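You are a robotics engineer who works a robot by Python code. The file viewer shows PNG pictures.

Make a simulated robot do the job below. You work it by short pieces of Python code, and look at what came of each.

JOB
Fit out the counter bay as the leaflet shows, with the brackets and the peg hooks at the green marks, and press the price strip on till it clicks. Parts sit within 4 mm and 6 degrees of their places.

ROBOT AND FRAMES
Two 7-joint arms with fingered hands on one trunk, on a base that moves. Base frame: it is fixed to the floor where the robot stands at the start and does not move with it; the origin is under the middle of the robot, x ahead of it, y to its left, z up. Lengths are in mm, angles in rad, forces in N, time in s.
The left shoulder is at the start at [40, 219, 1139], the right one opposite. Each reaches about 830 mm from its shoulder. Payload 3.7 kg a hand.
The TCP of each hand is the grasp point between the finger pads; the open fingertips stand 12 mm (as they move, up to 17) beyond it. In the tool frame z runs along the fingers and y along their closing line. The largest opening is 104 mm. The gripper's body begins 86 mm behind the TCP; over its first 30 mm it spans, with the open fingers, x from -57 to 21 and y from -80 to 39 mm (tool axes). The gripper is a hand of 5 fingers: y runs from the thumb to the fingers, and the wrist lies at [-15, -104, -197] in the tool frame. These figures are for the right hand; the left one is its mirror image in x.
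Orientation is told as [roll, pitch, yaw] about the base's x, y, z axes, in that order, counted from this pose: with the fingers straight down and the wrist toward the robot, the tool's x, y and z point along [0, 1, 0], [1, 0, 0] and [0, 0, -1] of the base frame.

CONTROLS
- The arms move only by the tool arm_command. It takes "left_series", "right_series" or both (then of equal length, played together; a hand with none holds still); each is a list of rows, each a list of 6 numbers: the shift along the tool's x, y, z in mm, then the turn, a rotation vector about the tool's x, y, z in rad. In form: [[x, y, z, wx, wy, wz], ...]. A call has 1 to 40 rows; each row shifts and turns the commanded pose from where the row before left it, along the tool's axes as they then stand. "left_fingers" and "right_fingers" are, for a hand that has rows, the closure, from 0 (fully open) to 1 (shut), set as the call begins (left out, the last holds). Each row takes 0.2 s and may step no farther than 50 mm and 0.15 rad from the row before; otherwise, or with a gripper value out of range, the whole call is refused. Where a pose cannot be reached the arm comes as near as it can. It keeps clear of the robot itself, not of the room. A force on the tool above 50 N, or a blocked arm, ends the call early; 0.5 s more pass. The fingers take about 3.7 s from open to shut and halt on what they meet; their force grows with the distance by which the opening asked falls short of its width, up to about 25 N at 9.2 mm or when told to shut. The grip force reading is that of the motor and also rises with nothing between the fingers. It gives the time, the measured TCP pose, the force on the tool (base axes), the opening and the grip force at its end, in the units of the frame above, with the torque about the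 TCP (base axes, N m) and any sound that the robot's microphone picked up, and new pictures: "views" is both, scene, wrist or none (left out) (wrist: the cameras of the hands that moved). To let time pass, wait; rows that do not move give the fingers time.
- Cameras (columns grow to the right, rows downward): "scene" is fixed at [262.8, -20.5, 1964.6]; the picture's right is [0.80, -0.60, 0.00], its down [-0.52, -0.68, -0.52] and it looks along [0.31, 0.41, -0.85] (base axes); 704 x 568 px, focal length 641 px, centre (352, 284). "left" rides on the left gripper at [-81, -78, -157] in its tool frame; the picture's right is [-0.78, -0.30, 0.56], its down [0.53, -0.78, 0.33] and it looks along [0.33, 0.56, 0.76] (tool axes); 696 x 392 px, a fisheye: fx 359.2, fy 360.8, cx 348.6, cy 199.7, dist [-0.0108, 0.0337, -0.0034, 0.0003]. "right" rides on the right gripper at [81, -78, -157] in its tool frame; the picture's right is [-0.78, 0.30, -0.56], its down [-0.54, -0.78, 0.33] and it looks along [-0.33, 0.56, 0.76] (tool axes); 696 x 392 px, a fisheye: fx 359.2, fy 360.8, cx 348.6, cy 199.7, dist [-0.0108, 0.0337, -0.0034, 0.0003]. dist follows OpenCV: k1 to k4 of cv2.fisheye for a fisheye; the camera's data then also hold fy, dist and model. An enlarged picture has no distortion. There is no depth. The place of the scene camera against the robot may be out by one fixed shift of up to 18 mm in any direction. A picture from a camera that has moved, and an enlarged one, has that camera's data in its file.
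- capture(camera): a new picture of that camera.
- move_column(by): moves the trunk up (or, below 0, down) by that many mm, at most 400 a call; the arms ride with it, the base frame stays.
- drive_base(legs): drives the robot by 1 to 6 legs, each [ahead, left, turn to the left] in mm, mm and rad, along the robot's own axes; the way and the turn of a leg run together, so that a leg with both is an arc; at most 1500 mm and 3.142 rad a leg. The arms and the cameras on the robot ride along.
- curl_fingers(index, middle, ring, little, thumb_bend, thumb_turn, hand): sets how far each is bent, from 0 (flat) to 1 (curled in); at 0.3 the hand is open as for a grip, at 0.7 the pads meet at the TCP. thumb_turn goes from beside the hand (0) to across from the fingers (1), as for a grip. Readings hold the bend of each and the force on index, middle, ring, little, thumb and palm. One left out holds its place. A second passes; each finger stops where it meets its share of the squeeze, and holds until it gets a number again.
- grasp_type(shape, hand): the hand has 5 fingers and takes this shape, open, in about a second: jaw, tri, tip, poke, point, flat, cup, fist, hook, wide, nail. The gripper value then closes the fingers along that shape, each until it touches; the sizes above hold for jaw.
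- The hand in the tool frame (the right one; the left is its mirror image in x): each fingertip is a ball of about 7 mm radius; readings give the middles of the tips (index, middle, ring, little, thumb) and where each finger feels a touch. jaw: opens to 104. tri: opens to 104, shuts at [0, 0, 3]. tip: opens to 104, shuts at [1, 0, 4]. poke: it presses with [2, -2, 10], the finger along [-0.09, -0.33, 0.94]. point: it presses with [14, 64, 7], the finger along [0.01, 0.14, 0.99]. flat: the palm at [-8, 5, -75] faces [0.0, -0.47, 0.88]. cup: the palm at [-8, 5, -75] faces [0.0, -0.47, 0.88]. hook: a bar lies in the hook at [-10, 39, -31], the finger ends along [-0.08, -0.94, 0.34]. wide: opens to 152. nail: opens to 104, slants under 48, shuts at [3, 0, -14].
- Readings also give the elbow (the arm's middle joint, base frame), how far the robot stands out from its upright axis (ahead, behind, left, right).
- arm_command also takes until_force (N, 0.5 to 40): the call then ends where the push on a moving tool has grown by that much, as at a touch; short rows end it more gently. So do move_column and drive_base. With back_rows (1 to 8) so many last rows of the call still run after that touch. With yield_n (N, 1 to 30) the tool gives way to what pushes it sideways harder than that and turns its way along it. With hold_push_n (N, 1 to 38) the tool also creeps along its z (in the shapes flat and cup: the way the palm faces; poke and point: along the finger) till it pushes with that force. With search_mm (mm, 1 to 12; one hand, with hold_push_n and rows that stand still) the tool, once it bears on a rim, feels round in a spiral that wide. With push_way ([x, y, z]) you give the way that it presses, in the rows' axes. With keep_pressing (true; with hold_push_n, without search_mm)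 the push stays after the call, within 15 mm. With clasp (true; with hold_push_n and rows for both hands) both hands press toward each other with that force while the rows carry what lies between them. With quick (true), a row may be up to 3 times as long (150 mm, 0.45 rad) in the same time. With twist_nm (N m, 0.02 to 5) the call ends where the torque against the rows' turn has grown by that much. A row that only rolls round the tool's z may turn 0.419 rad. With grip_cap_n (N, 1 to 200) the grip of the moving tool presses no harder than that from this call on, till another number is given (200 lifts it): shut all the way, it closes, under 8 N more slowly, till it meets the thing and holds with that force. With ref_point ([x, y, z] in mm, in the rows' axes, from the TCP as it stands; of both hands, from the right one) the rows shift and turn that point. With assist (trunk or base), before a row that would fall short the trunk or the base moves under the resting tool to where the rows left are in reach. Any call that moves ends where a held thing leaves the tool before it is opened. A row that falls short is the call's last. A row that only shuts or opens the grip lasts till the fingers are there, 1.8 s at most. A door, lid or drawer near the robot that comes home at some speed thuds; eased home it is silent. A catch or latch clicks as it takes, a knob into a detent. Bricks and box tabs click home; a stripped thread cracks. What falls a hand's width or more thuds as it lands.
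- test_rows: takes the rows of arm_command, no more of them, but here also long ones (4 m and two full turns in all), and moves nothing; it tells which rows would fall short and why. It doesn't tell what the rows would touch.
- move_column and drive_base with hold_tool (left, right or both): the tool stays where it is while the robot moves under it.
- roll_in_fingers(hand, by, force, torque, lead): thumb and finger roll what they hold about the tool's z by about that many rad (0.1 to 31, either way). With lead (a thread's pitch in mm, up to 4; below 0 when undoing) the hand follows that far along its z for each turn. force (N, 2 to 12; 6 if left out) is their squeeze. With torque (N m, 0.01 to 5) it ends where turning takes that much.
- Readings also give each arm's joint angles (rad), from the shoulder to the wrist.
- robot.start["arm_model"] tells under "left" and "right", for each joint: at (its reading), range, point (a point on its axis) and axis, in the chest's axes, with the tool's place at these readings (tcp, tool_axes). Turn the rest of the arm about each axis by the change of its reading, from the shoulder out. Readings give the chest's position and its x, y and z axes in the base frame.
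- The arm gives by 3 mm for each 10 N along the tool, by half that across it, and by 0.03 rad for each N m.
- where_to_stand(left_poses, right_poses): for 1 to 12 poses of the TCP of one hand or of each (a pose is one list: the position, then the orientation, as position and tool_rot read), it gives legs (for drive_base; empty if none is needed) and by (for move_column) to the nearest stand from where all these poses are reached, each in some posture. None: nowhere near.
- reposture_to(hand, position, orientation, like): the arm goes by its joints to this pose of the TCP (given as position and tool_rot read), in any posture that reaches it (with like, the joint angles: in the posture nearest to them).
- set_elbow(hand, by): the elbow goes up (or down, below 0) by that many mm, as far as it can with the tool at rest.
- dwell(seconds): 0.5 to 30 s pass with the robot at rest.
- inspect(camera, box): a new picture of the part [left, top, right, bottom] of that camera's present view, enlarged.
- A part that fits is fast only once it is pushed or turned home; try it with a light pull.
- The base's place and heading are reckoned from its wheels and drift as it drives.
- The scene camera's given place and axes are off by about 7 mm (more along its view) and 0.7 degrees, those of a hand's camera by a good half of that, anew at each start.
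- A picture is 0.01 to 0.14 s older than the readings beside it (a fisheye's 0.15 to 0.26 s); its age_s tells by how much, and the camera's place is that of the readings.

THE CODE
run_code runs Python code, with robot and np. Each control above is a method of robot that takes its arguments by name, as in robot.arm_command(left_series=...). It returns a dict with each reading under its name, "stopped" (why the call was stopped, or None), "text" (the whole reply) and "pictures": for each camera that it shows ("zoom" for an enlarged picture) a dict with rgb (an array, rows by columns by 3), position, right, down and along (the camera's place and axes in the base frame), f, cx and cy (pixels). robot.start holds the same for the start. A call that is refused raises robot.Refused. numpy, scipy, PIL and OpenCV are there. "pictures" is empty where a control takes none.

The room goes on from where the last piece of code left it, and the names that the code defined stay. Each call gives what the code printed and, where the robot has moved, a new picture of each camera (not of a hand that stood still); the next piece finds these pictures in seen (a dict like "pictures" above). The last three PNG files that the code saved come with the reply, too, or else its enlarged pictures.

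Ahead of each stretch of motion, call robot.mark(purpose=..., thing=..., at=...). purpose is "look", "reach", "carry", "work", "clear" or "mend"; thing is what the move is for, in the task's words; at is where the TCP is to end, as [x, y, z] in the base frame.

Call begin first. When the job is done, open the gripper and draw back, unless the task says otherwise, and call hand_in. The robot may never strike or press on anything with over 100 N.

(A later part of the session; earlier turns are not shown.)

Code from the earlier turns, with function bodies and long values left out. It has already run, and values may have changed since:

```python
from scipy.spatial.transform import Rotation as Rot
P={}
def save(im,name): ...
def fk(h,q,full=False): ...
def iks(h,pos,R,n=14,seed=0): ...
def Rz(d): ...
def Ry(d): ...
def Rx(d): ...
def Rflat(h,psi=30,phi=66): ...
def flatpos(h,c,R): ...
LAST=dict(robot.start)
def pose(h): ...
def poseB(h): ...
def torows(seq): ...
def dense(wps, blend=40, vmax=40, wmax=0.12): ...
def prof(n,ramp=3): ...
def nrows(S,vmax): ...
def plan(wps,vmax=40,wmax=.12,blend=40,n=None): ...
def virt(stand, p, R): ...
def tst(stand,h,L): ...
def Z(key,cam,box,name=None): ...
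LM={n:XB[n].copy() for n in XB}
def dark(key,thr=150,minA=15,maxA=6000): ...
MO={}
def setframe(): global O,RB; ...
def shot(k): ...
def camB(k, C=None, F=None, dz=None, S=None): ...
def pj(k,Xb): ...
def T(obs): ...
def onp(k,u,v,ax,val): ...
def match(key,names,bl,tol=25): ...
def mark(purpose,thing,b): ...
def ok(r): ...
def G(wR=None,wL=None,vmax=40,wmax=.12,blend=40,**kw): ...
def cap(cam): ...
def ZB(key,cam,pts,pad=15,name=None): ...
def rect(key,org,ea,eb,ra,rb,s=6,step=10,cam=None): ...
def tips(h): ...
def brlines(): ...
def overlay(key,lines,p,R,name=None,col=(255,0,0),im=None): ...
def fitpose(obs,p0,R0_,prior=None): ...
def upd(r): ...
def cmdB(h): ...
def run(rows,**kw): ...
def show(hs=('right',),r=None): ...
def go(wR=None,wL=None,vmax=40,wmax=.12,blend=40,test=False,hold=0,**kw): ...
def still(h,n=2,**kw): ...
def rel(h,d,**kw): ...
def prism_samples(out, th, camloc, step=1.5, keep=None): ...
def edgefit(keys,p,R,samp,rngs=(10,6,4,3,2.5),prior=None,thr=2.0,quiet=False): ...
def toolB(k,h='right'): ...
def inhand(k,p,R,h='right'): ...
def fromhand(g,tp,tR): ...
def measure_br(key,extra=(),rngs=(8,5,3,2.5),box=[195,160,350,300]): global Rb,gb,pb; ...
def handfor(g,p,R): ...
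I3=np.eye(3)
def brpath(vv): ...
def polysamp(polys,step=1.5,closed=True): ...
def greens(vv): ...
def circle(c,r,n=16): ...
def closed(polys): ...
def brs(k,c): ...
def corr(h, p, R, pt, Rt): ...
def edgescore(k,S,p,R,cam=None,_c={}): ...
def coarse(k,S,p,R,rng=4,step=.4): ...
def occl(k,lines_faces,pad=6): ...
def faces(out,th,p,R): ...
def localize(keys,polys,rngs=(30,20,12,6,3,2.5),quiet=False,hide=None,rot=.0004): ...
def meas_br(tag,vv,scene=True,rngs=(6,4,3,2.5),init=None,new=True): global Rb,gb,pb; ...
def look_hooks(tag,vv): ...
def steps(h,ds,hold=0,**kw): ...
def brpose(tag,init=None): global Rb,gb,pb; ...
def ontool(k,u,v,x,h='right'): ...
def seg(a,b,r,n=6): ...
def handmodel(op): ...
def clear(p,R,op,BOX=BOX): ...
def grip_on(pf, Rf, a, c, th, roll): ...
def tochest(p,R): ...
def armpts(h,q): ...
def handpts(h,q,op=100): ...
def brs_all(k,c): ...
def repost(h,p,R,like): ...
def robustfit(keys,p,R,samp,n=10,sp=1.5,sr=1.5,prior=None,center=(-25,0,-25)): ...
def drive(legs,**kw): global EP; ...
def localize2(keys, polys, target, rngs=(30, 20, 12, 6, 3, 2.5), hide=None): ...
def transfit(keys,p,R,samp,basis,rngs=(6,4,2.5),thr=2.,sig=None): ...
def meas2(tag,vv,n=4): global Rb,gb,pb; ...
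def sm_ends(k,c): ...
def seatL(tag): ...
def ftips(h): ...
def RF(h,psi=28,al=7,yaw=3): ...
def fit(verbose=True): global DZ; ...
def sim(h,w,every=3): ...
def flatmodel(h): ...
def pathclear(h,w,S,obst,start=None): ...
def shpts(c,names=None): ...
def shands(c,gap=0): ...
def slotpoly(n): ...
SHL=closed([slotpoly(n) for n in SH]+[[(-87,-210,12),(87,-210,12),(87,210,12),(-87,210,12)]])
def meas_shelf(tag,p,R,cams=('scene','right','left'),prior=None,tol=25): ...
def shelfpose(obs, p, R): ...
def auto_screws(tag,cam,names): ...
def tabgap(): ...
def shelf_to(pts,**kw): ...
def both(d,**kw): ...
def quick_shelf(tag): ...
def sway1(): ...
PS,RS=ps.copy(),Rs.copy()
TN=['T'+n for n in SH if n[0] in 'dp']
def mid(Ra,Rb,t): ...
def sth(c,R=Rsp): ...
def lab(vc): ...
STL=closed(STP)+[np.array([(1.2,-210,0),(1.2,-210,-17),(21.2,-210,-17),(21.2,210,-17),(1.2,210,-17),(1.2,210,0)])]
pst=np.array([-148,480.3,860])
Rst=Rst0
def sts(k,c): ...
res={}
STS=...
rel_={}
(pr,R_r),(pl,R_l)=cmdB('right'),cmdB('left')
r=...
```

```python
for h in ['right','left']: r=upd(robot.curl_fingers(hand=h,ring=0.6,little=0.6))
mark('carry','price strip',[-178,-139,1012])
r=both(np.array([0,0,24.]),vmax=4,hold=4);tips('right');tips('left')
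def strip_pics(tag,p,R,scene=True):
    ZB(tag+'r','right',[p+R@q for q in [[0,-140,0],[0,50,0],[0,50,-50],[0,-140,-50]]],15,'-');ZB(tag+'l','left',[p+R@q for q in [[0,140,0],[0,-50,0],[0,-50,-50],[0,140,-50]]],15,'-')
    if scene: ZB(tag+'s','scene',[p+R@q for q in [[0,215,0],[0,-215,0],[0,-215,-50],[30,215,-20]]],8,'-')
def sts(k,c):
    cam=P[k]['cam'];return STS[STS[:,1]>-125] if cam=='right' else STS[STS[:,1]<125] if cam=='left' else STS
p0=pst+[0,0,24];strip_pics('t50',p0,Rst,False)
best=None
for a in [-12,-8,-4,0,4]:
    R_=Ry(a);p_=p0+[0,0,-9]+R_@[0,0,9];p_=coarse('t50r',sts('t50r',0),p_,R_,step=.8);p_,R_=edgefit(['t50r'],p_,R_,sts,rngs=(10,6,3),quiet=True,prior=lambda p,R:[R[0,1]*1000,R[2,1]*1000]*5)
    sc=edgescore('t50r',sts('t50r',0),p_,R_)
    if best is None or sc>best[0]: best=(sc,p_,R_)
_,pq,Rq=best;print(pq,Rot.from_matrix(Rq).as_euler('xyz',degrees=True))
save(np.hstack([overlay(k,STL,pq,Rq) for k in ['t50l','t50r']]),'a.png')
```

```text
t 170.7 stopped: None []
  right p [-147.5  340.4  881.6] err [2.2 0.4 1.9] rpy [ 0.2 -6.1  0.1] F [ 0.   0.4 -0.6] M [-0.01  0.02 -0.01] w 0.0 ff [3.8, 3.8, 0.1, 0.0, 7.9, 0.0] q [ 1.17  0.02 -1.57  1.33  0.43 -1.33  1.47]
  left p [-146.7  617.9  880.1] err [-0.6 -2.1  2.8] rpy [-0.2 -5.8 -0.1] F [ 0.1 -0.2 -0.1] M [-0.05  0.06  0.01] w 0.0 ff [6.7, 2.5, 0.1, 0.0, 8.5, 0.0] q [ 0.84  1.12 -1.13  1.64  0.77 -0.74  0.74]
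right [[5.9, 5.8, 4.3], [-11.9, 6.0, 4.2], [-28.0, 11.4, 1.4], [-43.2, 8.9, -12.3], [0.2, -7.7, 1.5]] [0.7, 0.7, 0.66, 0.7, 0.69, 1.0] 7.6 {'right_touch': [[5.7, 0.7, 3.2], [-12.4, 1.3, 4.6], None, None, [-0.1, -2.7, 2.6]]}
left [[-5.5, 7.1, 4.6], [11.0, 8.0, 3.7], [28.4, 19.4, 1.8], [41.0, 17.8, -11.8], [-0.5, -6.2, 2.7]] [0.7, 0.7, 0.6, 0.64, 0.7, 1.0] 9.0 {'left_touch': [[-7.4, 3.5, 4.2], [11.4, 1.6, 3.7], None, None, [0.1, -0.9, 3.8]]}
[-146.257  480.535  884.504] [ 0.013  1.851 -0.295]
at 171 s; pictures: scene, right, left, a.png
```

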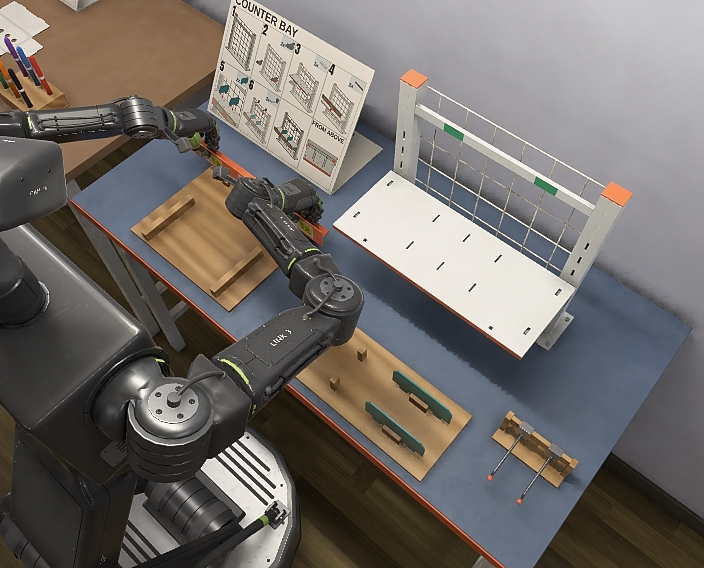

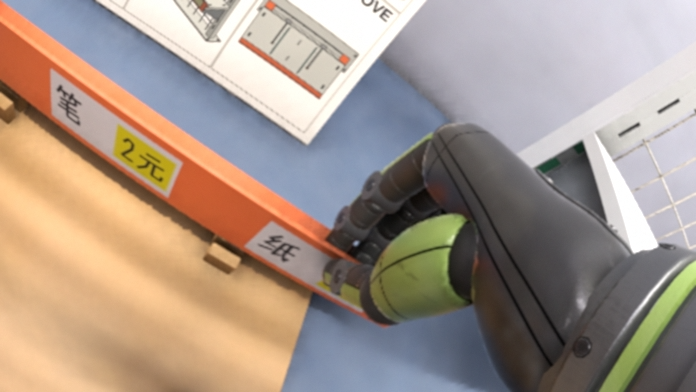

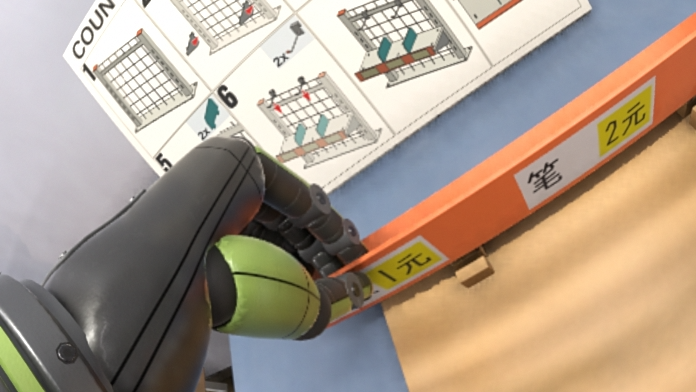

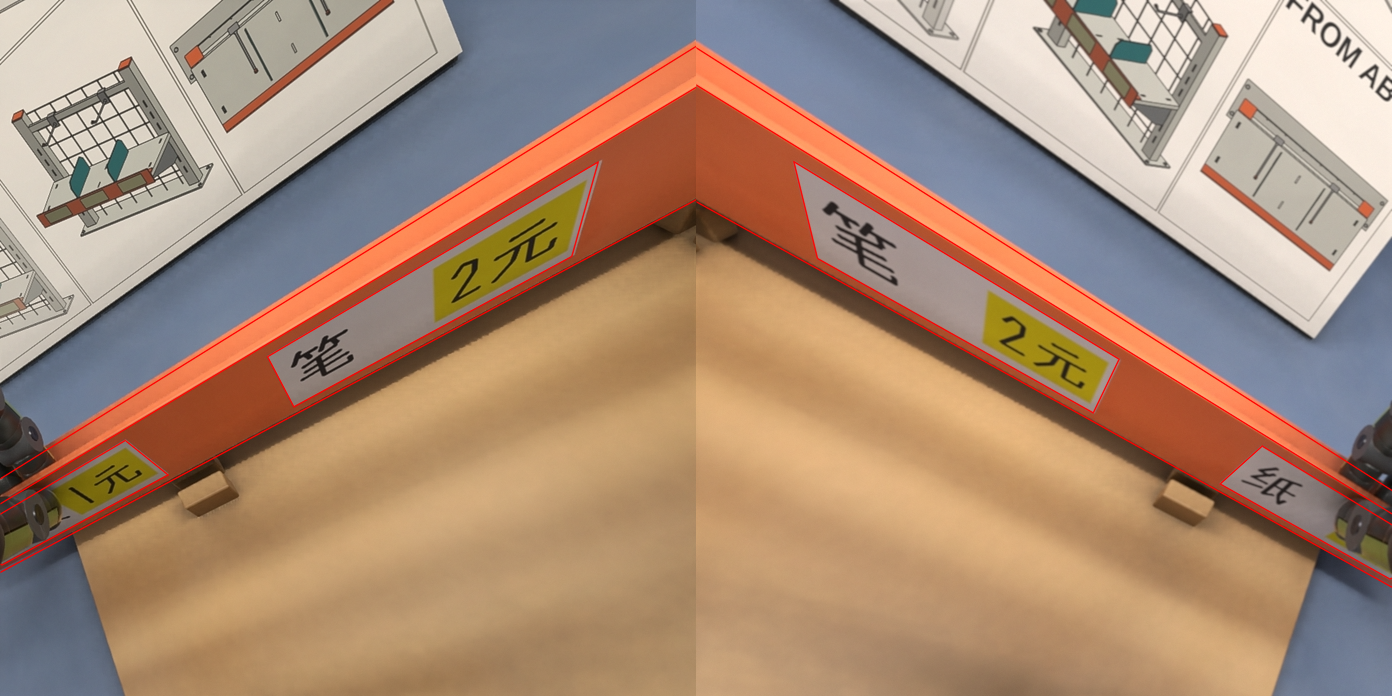

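```python
pst,Rst=np.array([-146.5,480.4,884.3]),Ry(1.85)@Rz(-.15)
PT=PS+RS@[-88.6,0,32];print(PT)
def strip_to(pts,R=None,**kw):
    R=RS if R is None else R
    return G([corr('right',pst,Rst,x,R) for x in pts],[corr('left',pst,Rst,x,R) for x in pts],**kw)
r=strip_to([[-175,478,980],[-200,440,1066],[-195,60,1066],PT+[-5,0,34]],vmax=28,blend=50,hold=4);tips('right');tips('left')
pst,Rst=PT+[-5,0,34],RS
strip_pics('t51',pst,Rst)
for c in ['right','left']:
    k='t51'+c[0]+'sh';ZB(k,c,[LM[n] for n in TN if n[1]=='d'],20,'-');match(k,[n for n in TN if n[1]=='d'],dark(k,np.percentile(P[k]['rgb'].mean(2),85)*.62),20)
save(np.hstack([overlay(k,STL,pst,Rst) for k in ['t51l','t51r']]),'a.png');overlay('t51s',STL,pst,Rst,'b.png');
```

```text
[-178.788    1.101 1014.15 ]
t 176.8 stopped: None []
  right p [-185.5 -141.1 1043. ] err [ 0.6 -1.8 -0.5] rpy [ 0.4 -8.5  0.4] F [-0.2  2.  -0.4] M [0.03 0.03 0.04] w 0.0 ff [3.8, 3.8, 0.0, 0.0, 7.7, 0.0] q [ 1.23  1.41 -1.21  1.92  1.09 -0.93  0.64]
  left p [-185.8  136.  1042.8] err [-2.1 -4.7  1.6] rpy [-0.2 -8.5  0.2] F [ 0.2 -2.1 -0.3] M [-0.02  0.04  0.  ] w 0.0 ff [6.0, 2.6, 0.1, 0.1, 8.5, 0.0] q [ 1.38 -0.02 -1.38  1.58  0.57 -1.69  1.43]
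right [[5.9, 5.8, 4.3], [-11.9, 6.0, 4.2], [-28.0, 11.4, 1.4], [-43.2, 8.9, -12.3], [0.2, -7.7, 1.5]] [0.7, 0.7, 0.66, 0.7, 0.69, 1.0] 7.7 {'right_touch': [[6.5, 1.5, 2.9], [-12.3, 1.5, 4.3], None, None, [-0.4, -2.7, 3.0]]}
left [[-5.5, 7.1, 4.6], [11.3, 8.3, 3.1], [28.4, 19.4, 1.8], [41.0, 17.8, -11.8], [-0.5, -6.2, 2.7]] [0.7, 0.7, 0.6, 0.64, 0.7, 1.0] 8.7 {'left_touch': [[-6.1, 2.3, 2.9], [11.3, 3.0, 3.4], None, None, [0.6, -0.3, 3.9]]}
t51rsh Td1b [-6.  -1.7] 503; t51rsh Td2b [-4.2 -0.8] 379; t51rsh Td3b [-3.  -0.1] 283; t51rsh Td1f [-9.3 -1.9] 1067; t51rsh Td2f [-5.7 -0.6] 751; t51rsh Td3f [-3.6 -0. ] 515; 
t51lsh Td1b [-1.1 -2.4] 302; t51lsh Td2b [-0.6 -2.9] 393; t51lsh Td3b [ 0.1 -3.4] 519; t51lsh Td1f [-1.9 -4.5] 499; t51lsh Td2f [-0.7 -3.4] 777; t51lsh Td3f [ 0.8 -4.4] 1108;
at 177 s; pictures: scene, right, left, a.png, b.png
```

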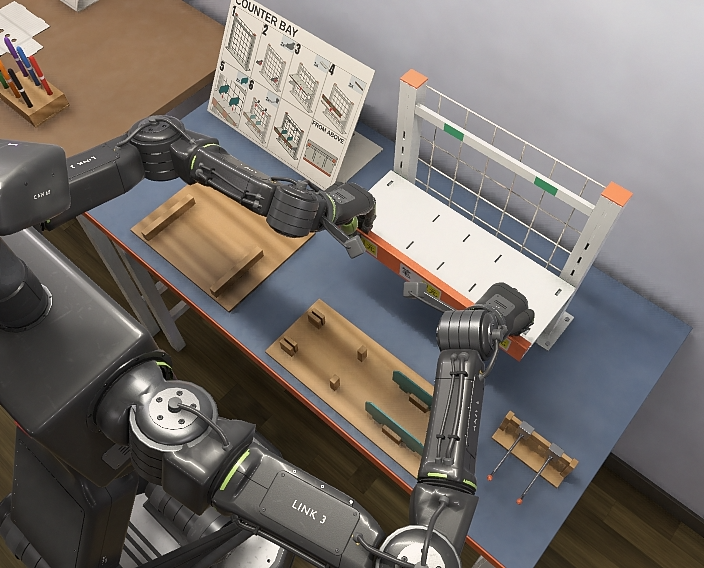

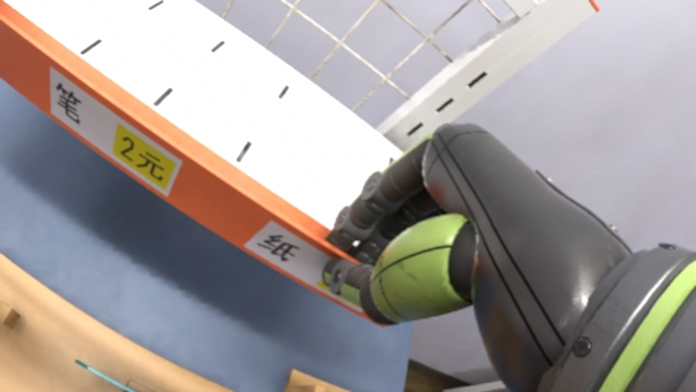

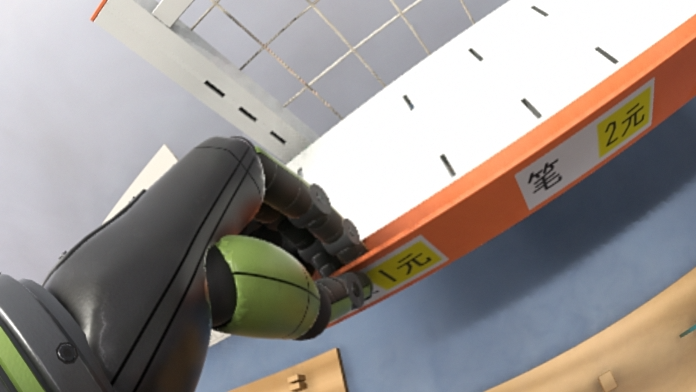

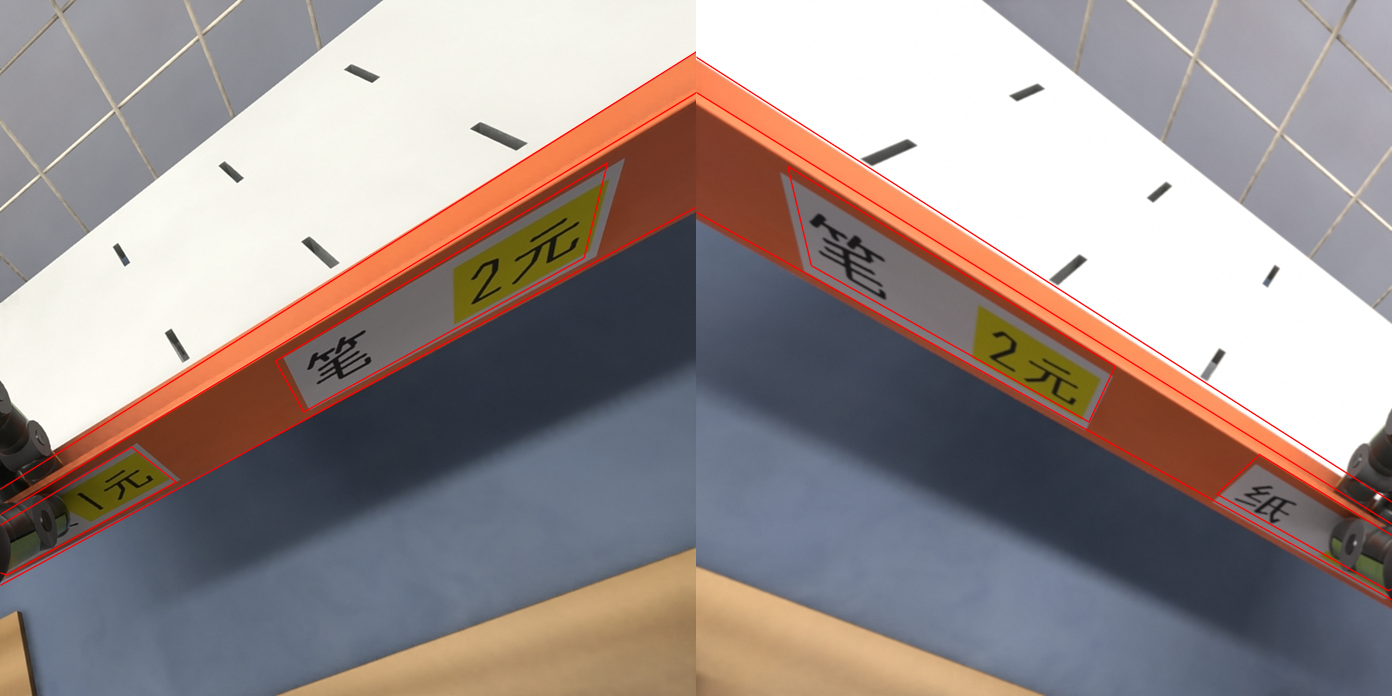

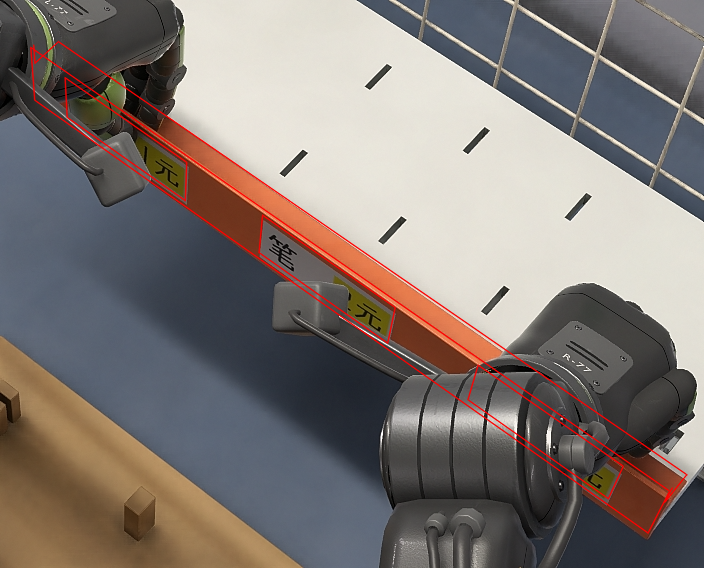

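```python
def slot_obs(k,names):
    MO[k]={};cam=camB(k);Sall=polysamp([np.array(slotpoly(n[1:]))@RS.T for n in names],step=1.);p0=coarse(k,Sall,PS,I3,rng=4,step=.5)
    for n in names:
        S=polysamp([np.array(slotpoly(n[1:]))@RS.T],step=.7);d=LM[n]-cam['position'];d/=np.linalg.norm(d)
        uv=pj(k,[LM[n]])[0]
        if uv.min()<25 or uv.max()>670: continue
        p=transfit([k],p0,I3,lambda k,c:S,np.linalg.svd(d[None])[2][1:],rngs=(5,3,2.5),thr=6)
        if edgescore(k,S,p,I3)>4.5: MO[k][n]=tuple(pj(k,[LM[n]+p-PS])[0])
def meas_strip(tag,new=True):
    global pst,Rst
    DN=[n for n in TN if n[1]=='d']
    if new:
        strip_pics(tag,pst,Rst)
        for c in ['right','left']: ZB(tag+c[0]+'sh',c,[LM[n] for n in DN],20,'-')
        ZB(tag+'e','scene',[pst+[0,-215,0],pst+[0,-170,-50],pst+[50,-215,-20]],12,'-')
    obs=[];ims=[]
    for c in 'lr':
        slot_obs(tag+c+'sh',DN);k=tag+c;S=polysamp([lab(0)],step=1.)
        p=transfit([k],coarse(k,S,pst,Rst,rng=6,step=.6),Rst,lambda k,c:S,I3,rngs=(10,6,3),sig=[4,4,4])
        p,R=edgefit([k],p,Rst,sts,rngs=(6,4,2.5),quiet=True);ims.append(overlay(k,STL,p,R))
        for m in lab(0)+([lab(140.6)[0],lab(140.6)[3]] if c=='l' else [lab(-140.6)[1],lab(-140.6)[2]]): obs.append((k,np.array(m),*pj(k,[p+R@m])[0]))
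    print({c:len(MO[tag+c+'sh']) for c in 'lr'})
    pst,Rst=shelfpose(obs,pst,Rst)
    k=tag+'s';d=pst-camB(k)['position'];p=transfit([k],pst,Rst,sts,np.linalg.svd(d[None])[2][1:],rngs=(4,3,2.5));print(' scene shift',(p-pst).round(2))
    print(' off target: left peg',(pst+Rst@[13.8,140,-20]-PT-RS@[13.8,140,-20]).round(2),'right peg',(pst+Rst@[13.8,-140,-20]-PT-RS@[13.8,-140,-20]).round(2))
    save(np.hstack(ims),'a.png')
    if tag+'e' in P: overlay(tag+'e',STL,pst,Rst,'b.png',im=overlay(tag+'e',SHL,PS,RS,col=(0,0,255)))
meas_strip('t52')
```

```text
{'l': 6, 'r': 6}
 shelf [-185.63   -1.02 1047.56] [ 0.64 -0.54 -0.04] sd [0.16 0.16 0.19] [0.14 0.18 0.11] rms 0.84
 scene shift [-0.14 -0.22 -0.14]
 off target: left peg [-6.52 -1.94 34.96] right peg [-7.27 -1.92 31.78]
at 177 s; pictures: a.png, b.png
```

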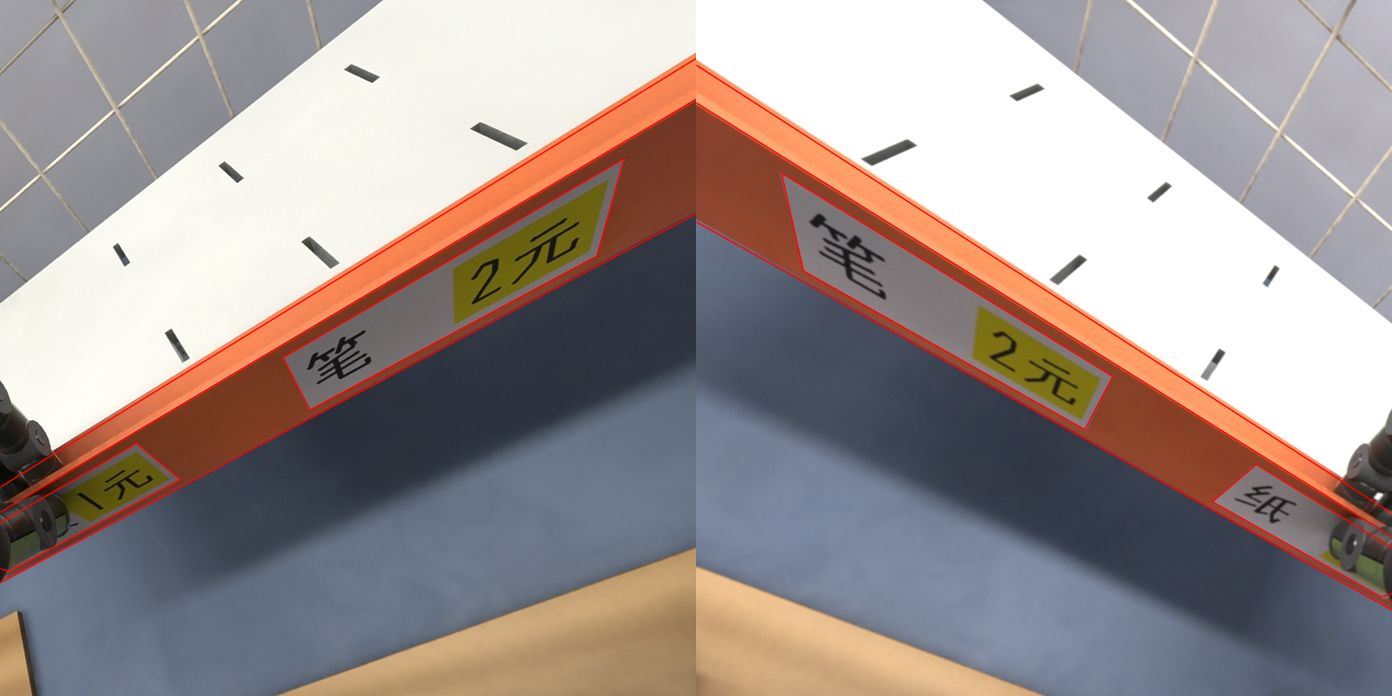

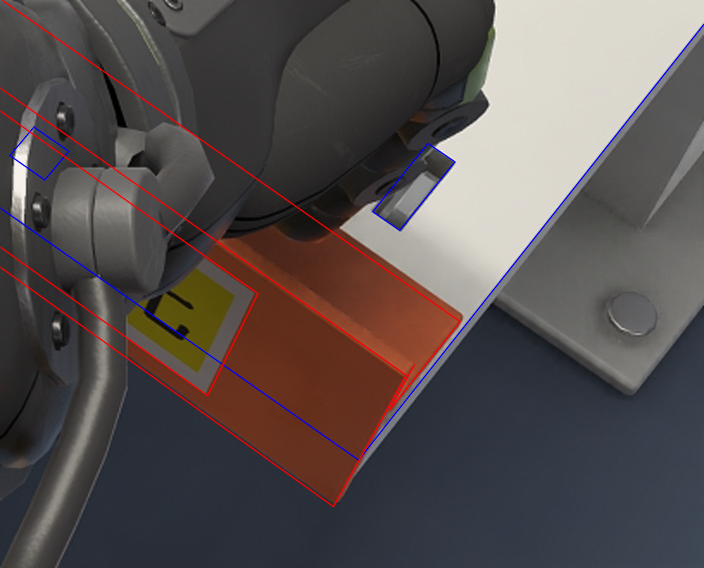

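```python
PT=PS+RS@[-88.6,0,31]
r=strip_to([PT+[-2.5,0,28],PT+[-.8,0,20]],vmax=3,blend=2,hold=4,until_force=2.5)
pst,Rst=PT+[-.8,0,20],RS
if r['stopped']: upd(robot.dwell(seconds=.5))
meas_strip('t53')
```

```text
t 180.4 stopped: None []
  right p [-177.1 -137.3 1030.9] err [ 2.5 -0.   0.3] rpy [-0.3 -9.1  0.6] F [-0.   1.2 -0.7] M [ 0.01 -0.03  0.03] w 0.0 ff [4.0, 3.7, 0.0, 0.1, 7.8, 0.0] q [ 1.21  1.38 -1.22  1.92  1.03 -0.91  0.67]
  left p [-178.8  140.  1027.2] err [-0.7 -2.7  2. ] rpy [-0.5 -8.8  0.1] F [-0.3 -1.2 -0.5] M [-0.01  0.    0.  ] w 0.0 ff [5.7, 2.6, 0.0, 0.0, 8.9, 0.0] q [ 1.35 -0.   -1.4   1.57  0.54 -1.66  1.43]
{'l': 6, 'r': 6}
 shelf [-178.89    2.72 1033.48] [-0.17  1.13 -0.08] sd [0.17 0.16 0.2 ] [0.15 0.18 0.12] rms 0.76
 scene shift [-0.12  0.31  0.03]
 off target: left peg [-0.28  1.52 19.52] right peg [-1.22  1.52 20.28]
at 180 s; pictures: scene, right, left, a.png, b.png
```

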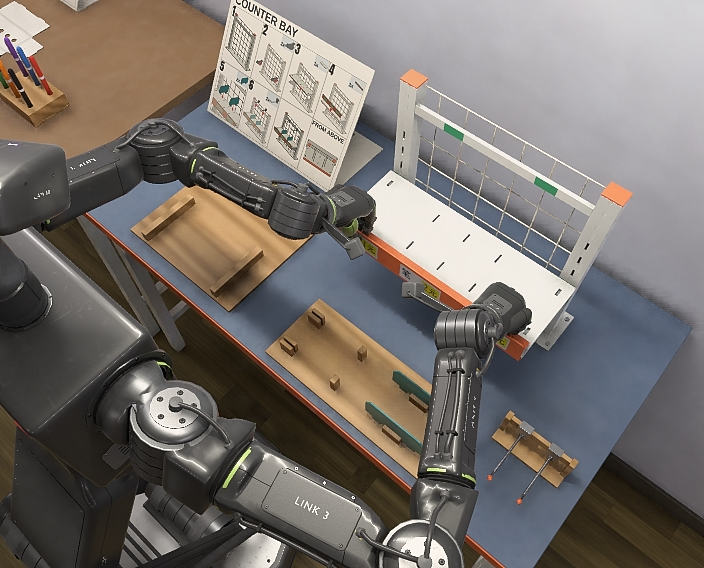

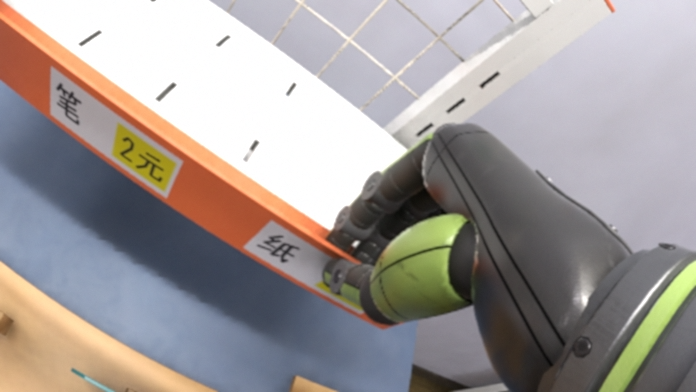

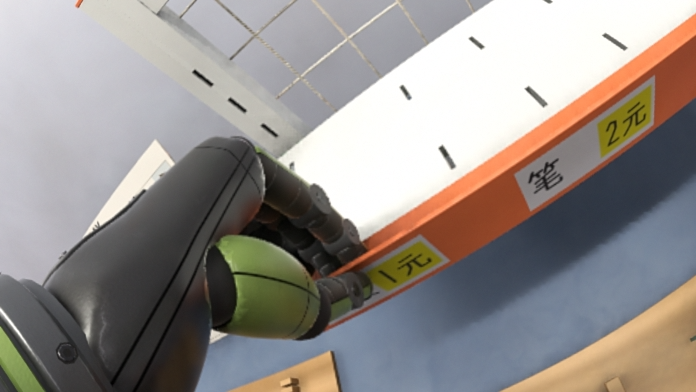

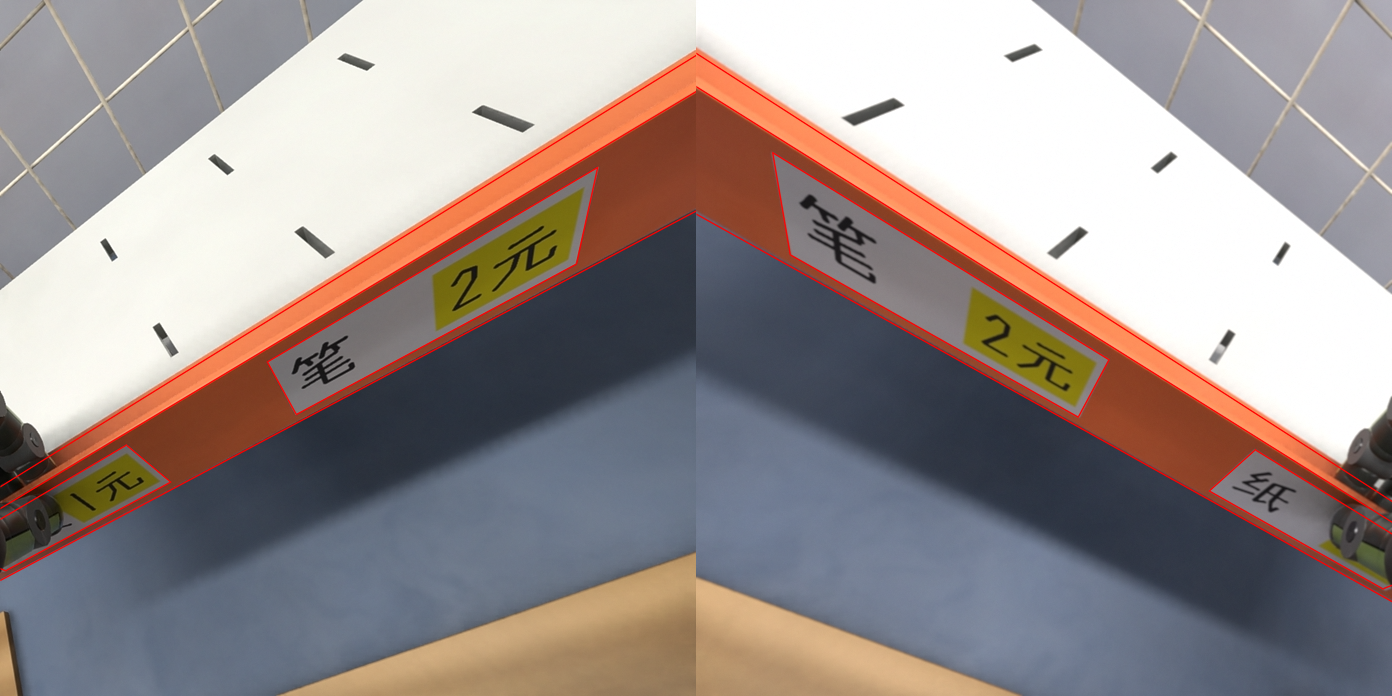

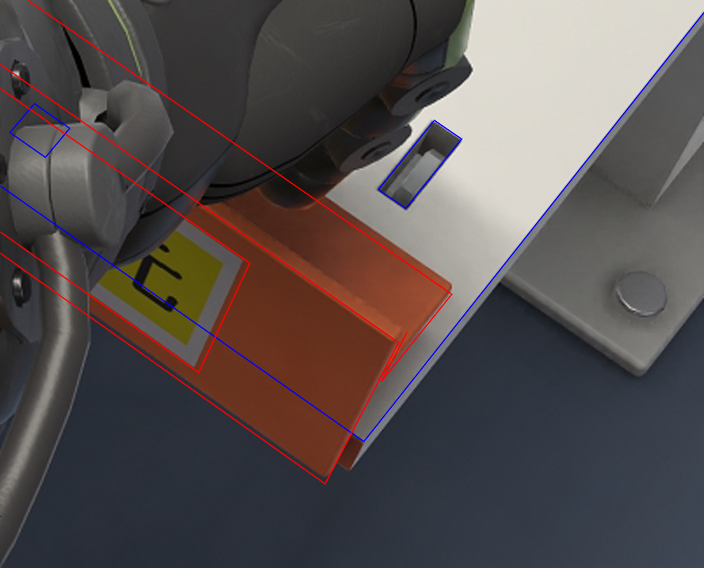

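```python
def both2(dr,dl,**kw): return G([(cmdB('right')[0]+np.array(d),cmdB('right')[1]) for d in dr],[(cmdB('left')[0]+np.array(d),cmdB('left')[1]) for d in dl],**kw)
r=both2([[.5,-1.3,-2],[.5,-1.3,-6.4]],[[-.2,-1.7,-2],[-.2,-1.7,-5.7]],vmax=1.5,blend=1,hold=4,until_force=2.5)
pst=PT+[0,0,14]
if r['stopped']: upd(robot.dwell(seconds=.5))
meas_strip('t54')
```

```text
t 182.9 stopped: None []
  right p [-179.  -139.3 1023.6] err [ 0.2 -0.7 -0.6] rpy [-0.3 -9.1  0.6] F [-0.1  1.5 -0.5] M [-0.   -0.02  0.01] w 0.0 ff [3.8, 4.0, 0.0, 0.0, 7.8, 0.0] q [ 1.19  1.38 -1.23  1.91  1.02 -0.89  0.67]
  left p [-181.  139. 1022.] err [-2.7 -2.   2.5] rpy [-0.5 -8.8  0.2] F [-0.2 -1.4 -0.3] M [ 0.01 -0.06 -0.02] w 0.0 ff [6.2, 2.7, 0.0, 0.1, 8.4, 0.0] q [ 1.34 -0.01 -1.41  1.57  0.53 -1.65  1.44]
{'l': 6, 'r': 6}
 shelf [-179.8     1.15 1027.48] [ 0.06 -0.29  0.34] sd [0.17 0.16 0.19] [0.15 0.18 0.11] rms 0.79
 scene shift [0.05 0.04 0.04]
 off target: left peg [-1.69  0.12 14.41] right peg [-0.64  0.13 14.06]
at 183 s; pictures: scene, right, left, a.png, b.png
```

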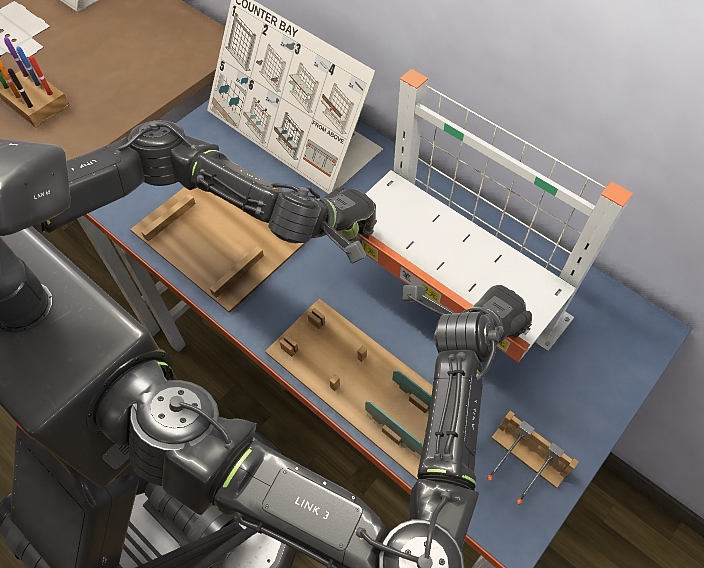

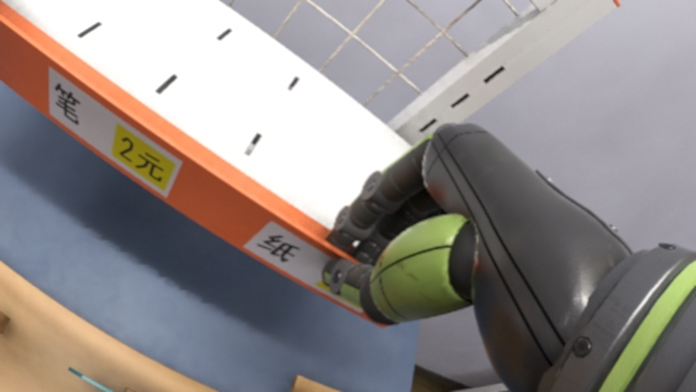

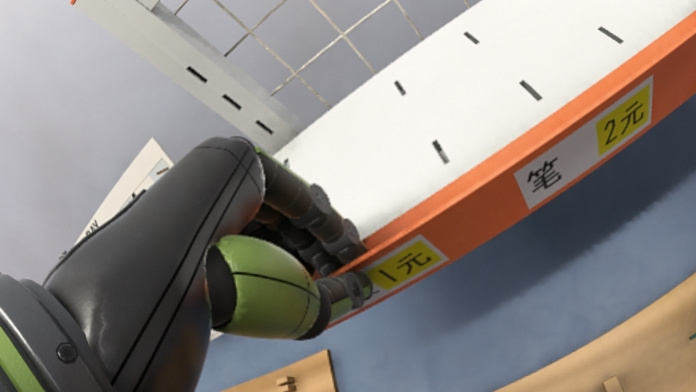

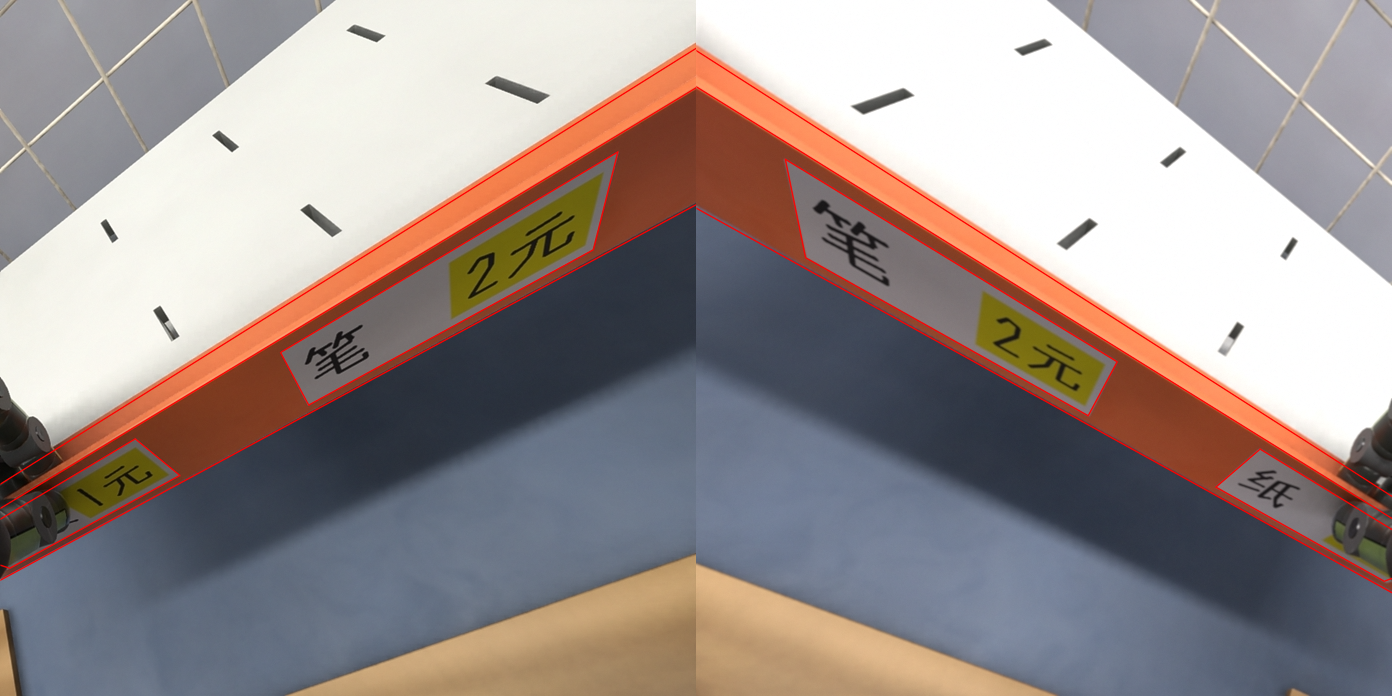

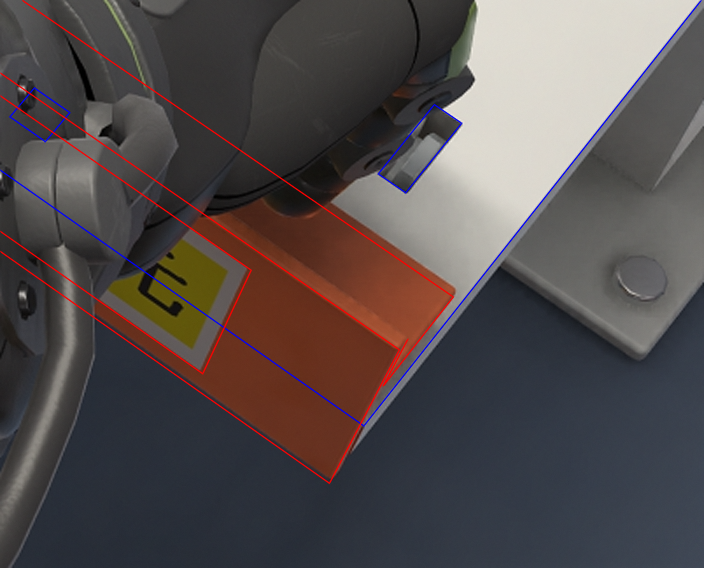

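```python
mark('work','price strip, press it on',[-179,-139,1009])
r=both2([[.1,0,-1],[.1,0,-13]],[[1.1,0,-1.2],[1.1,0,-13.3]],vmax=1.5,blend=.5,hold=3,until_force=3)
if r['stopped']: r=upd(robot.dwell(seconds=.5));show(['right','left'],r)
pst=PT+[-.5,0,14.2+(poseB('right')[0][2]-1023.9+poseB('left')[0][2]-1021.8)/2];tips('right');tips('left')
meas_strip('t55')
```

```text
t 185.9 stopped: stopped in row 12 (left hand): the force on the tool changed by as much as was asked; the commanded pose now lies on the row's line, as far along as the tool got ["stopped in row 12 (left hand): the force on the tool changed by as much as was asked; the commanded pose now lies on the row's line, as far along as the tool got"]
  right p [-178.  -138.1 1011.8] err [0. 0. 0.] rpy [-0.3 -9.1  0.7] F [-1.3  2.1 -0.5] M [0.   0.   0.08] w 0.0 ff [3.5, 3.5, 0.1, 0.0, 8.6, 0.0] q [ 1.17  1.38 -1.24  1.9   0.99 -0.86  0.69]
  left p [-178.7  139.3 1011.3] err [0. 0. 0.] rpy [-0.5 -8.8  0.2] F [-1.5 -2.4  1.2] M [-0.01  0.   -0.01] w 0.0 ff [6.2, 2.7, 0.0, 0.1, 9.3, 0.0] q [ 1.32 -0.   -1.42  1.56  0.51 -1.63  1.44]
t 186.4 stopped: None []
  right p [-178.  -138.2 1012.1] err [-0.  -0.1  0.3] rpy [-0.3 -9.1  0.7] F [-1.2  2.2 -0.5] M [ 0.01 -0.02  0.01] w 0.0 ff [3.8, 3.7, 0.1, 0.0, 8.3, 0.0] q [ 1.17  1.38 -1.24  1.9   0.99 -0.86  0.69]
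  left p [-178.4  139.3 1011.6] err [ 0.3 -0.1  0.3] rpy [-0.5 -8.7  0.1] F [-1.8 -1.8 -0.2] M [0.01 0.02 0.  ] w 0.0 ff [5.1, 2.3, 0.0, 0.1, 10.2, 0.0] q [ 1.32 -0.   -1.42  1.56  0.51 -1.63  1.44]
right [[5.9, 5.8, 4.3], [-11.9, 6.0, 4.2], [-28.0, 11.4, 1.4], [-43.2, 8.9, -12.3], [0.2, -7.7, 1.5]] [0.7, 0.7, 0.66, 0.7, 0.69, 1.0] 7.7 {'right_touch': [[5.1, 0.9, 2.8], [-12.6, 1.6, 3.7], None, None, [-0.1, -2.2, 2.9]]}
left [[-5.5, 7.1, 4.6], [11.3, 8.3, 3.1], [28.4, 19.4, 1.8], [41.0, 17.8, -11.8], [-0.5, -6.2, 2.7]] [0.7, 0.7, 0.6, 0.64, 0.7, 1.0] 8.9 {'left_touch': [[-5.7, 2.1, 3.0], [11.1, 2.3, 2.9], None, None, [-0.4, -1.8, 4.1]]}
{'l': 6, 'r': 6}
 shelf [-179.67    1.46 1015.69] [-0.02 -0.13  0.06] sd [0.16 0.15 0.18] [0.14 0.19 0.12] rms 0.81
 scene shift [0.55 0.13 0.34]
 off target: left peg [-0.95  0.35  2.39] right peg [-1.23  0.35  2.42]
at 186 s; pictures: scene, right, left, a.png, b.png
```

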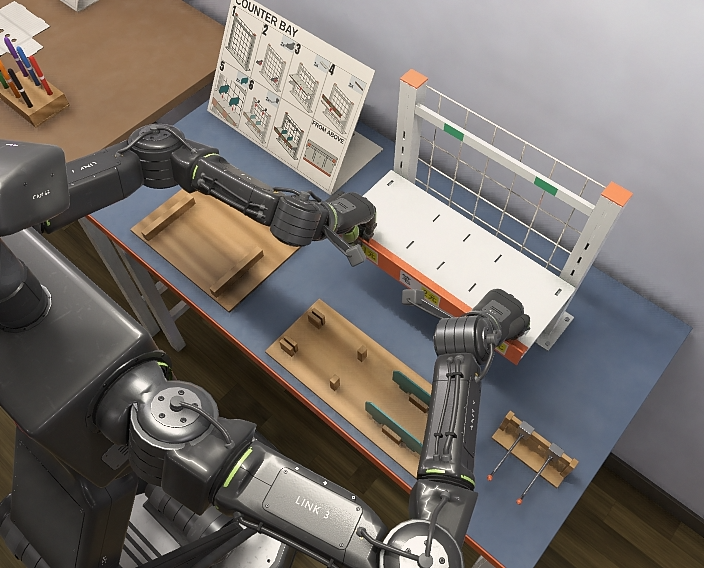

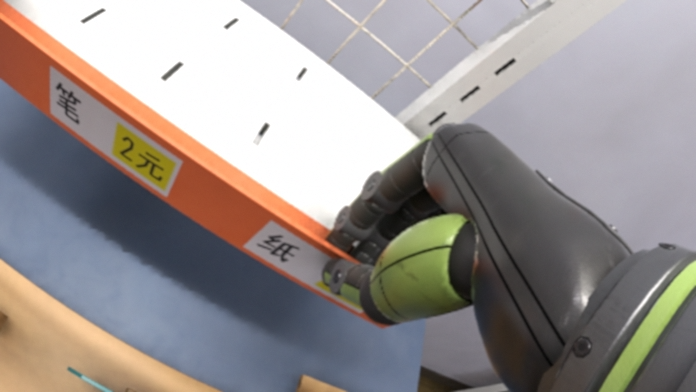

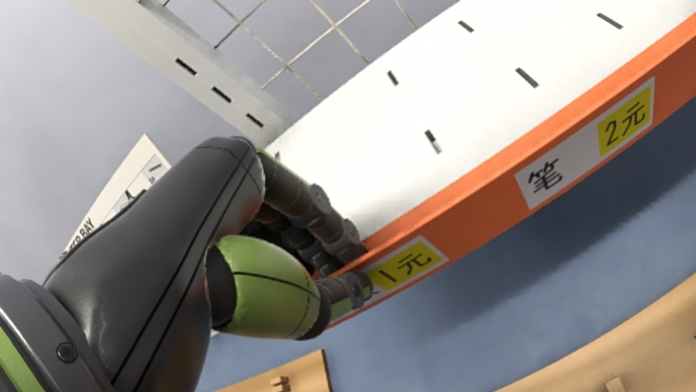

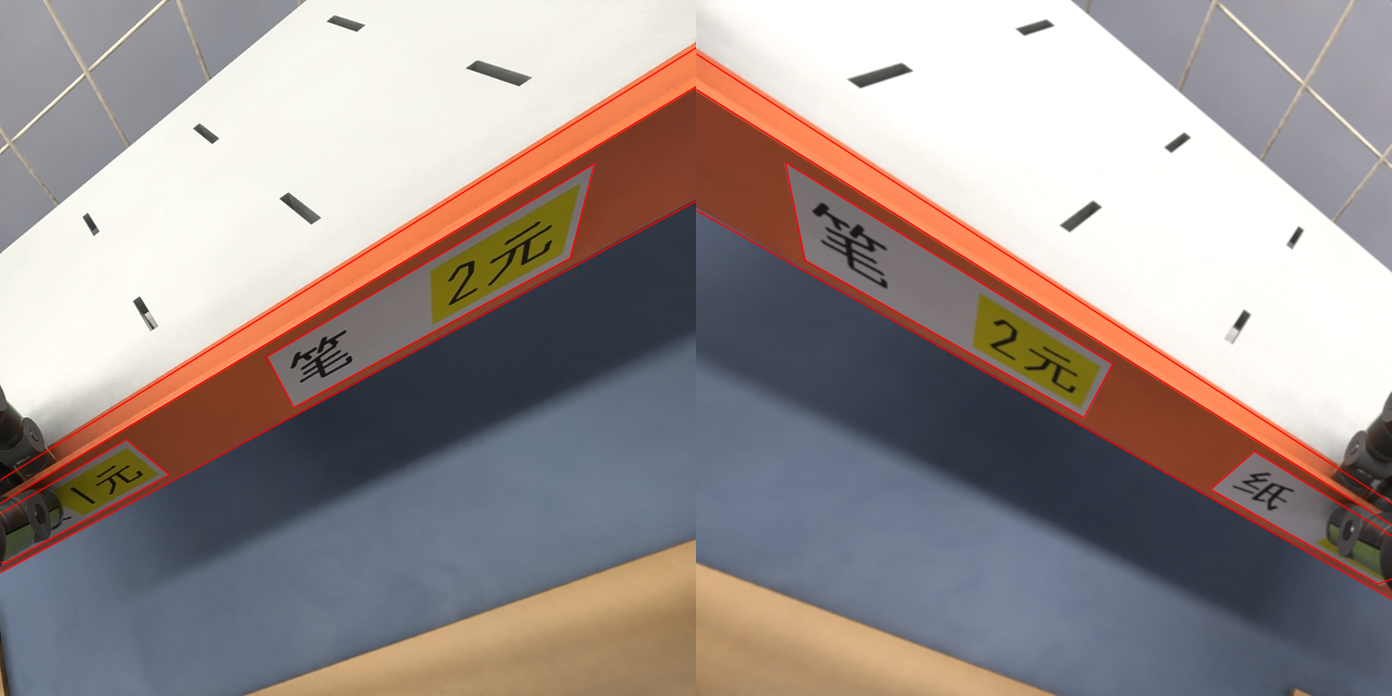

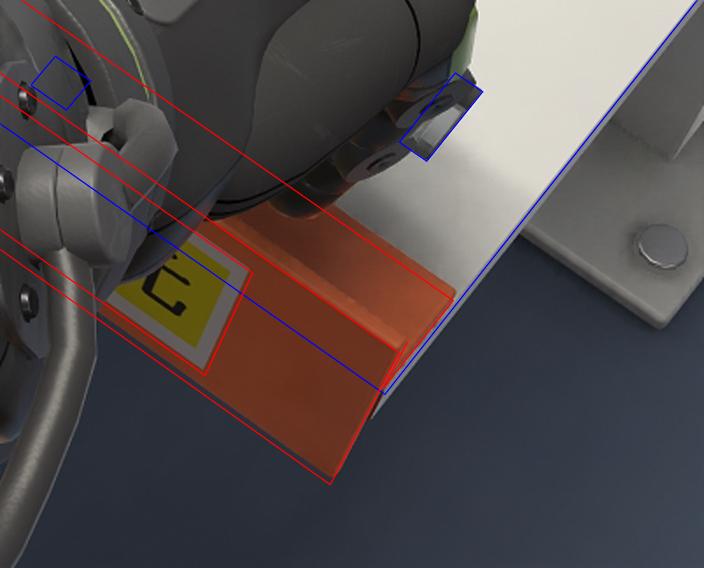

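```python
print(poseB('right'),poseB('left'))
print(cmdB('right'),cmdB('left'))
print(LAST.get('text') if isinstance(LAST,dict) else None)
```

```text
(array([-178.043, -138.212, 1012.063]), array([[-0.011,  0.987,  0.157],
       [ 1.   ,  0.012, -0.004],
       [-0.006,  0.157, -0.988]])) (array([-178.396,  139.257, 1011.563]), array([[-0.001,  0.988,  0.151],
       [ 1.   ,  0.002, -0.008],
       [-0.008,  0.151, -0.988]]))
(array([-178.024, -138.114, 1011.763]), array([[-0.011,  0.987,  0.157],
       [ 1.   ,  0.012, -0.004],
       [-0.006,  0.157, -0.988]])) (array([-178.691,  139.314, 1011.263]), array([[-0.002,  0.988,  0.152],
       [ 1.   ,  0.004, -0.008],
       [-0.009,  0.152, -0.988]]))
time_s: 186.4
left_position: [690.9, 494.5, 1008.9]
left_tool_rot: [-0.008, -0.152, 0.192]
left_wrist_force: [-3.5, -2.2, -1.8]
left_mean force: [-1.39, -2.1, -0.22]
left_torque: [0.01, 0.02, 0.0]
left_width: 0.0
left_finger_force: 8.9
left_shape: fingers
left_bend: [0.7, 0.7, 0.6, 0.64, 0.7, 1.0]
left_finger forces: [5.1, 2.3, 0.0, 0.1, 10.2, 0.0]
left_fingertips: [[-5.5, 7.1, 4.6], [11.3, 8.3, 3.1], [28.4, 19.4, 1.8], [41.0, 17.8, -11.8], [-0.5, -6.2, 2.7]]
left_touch: [[-5.7, 2.1, 3.0], [11.1, 2.3, 2.9], -, -, [-0.4, -1.8, 4.1]]
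left_joint angles: [1.318, -0.005, -1.419, 1.555, 0.513, -1.628, 1.442]
left_elbow: [465.6, 767.9, 1152.8]
right_position: [743.7, 222.1, 1009.4]
right_tool_rot: [-0.006, -0.158, 0.202]
right_wrist_force: [-1.8, 1.5, -1.0]
right_mean force: [-1.55, 1.92, -0.47]
right_torque: [0.01, -0.02, 0.01]
right_width: 0.0
right_finger_force: 7.7
right_shape: fingers
right_bend: [0.7, 0.7, 0.66, 0.7, 0.69, 1.0]
right_finger forces: [3.8, 3.7, 0.1, 0.0, 8.3, 0.0]
right_fingertips: [[5.9, 5.8, 4.3], [-11.9, 6.0, 4.2], [-28.0, 11.4, 1.4], [-43.2, 8.9, -12.3], [0.2, -7.7, 1.5]]
right_touch: [[5.1, 0.9, 2.8], [-12.6, 1.6, 3.7], -, -, [-0.1, -2.2, 2.9]]
right_joint angles: [1.166, 1.379, -1.237, 1.901, 0.993, -0.859, 0.691]
right_elbow: [375.1, 5.7, 1204.4]
trunk travel left (down, up): [-465.0, 6.0]
robot x, y, heading: [160.2, 503.0, 0.191]
stands out: [562.0, 293.0, 270.0, 596.0]
chest position: [166.1, 503.1, 1227.0]
chest axes: [[0.9817, 0.1905, -0.0019], [-0.1905, 0.9817, 0.0023], [0.0023, -0.0019, 1.0]]
at 186 s; pictures: none, as the robot has not moved
```

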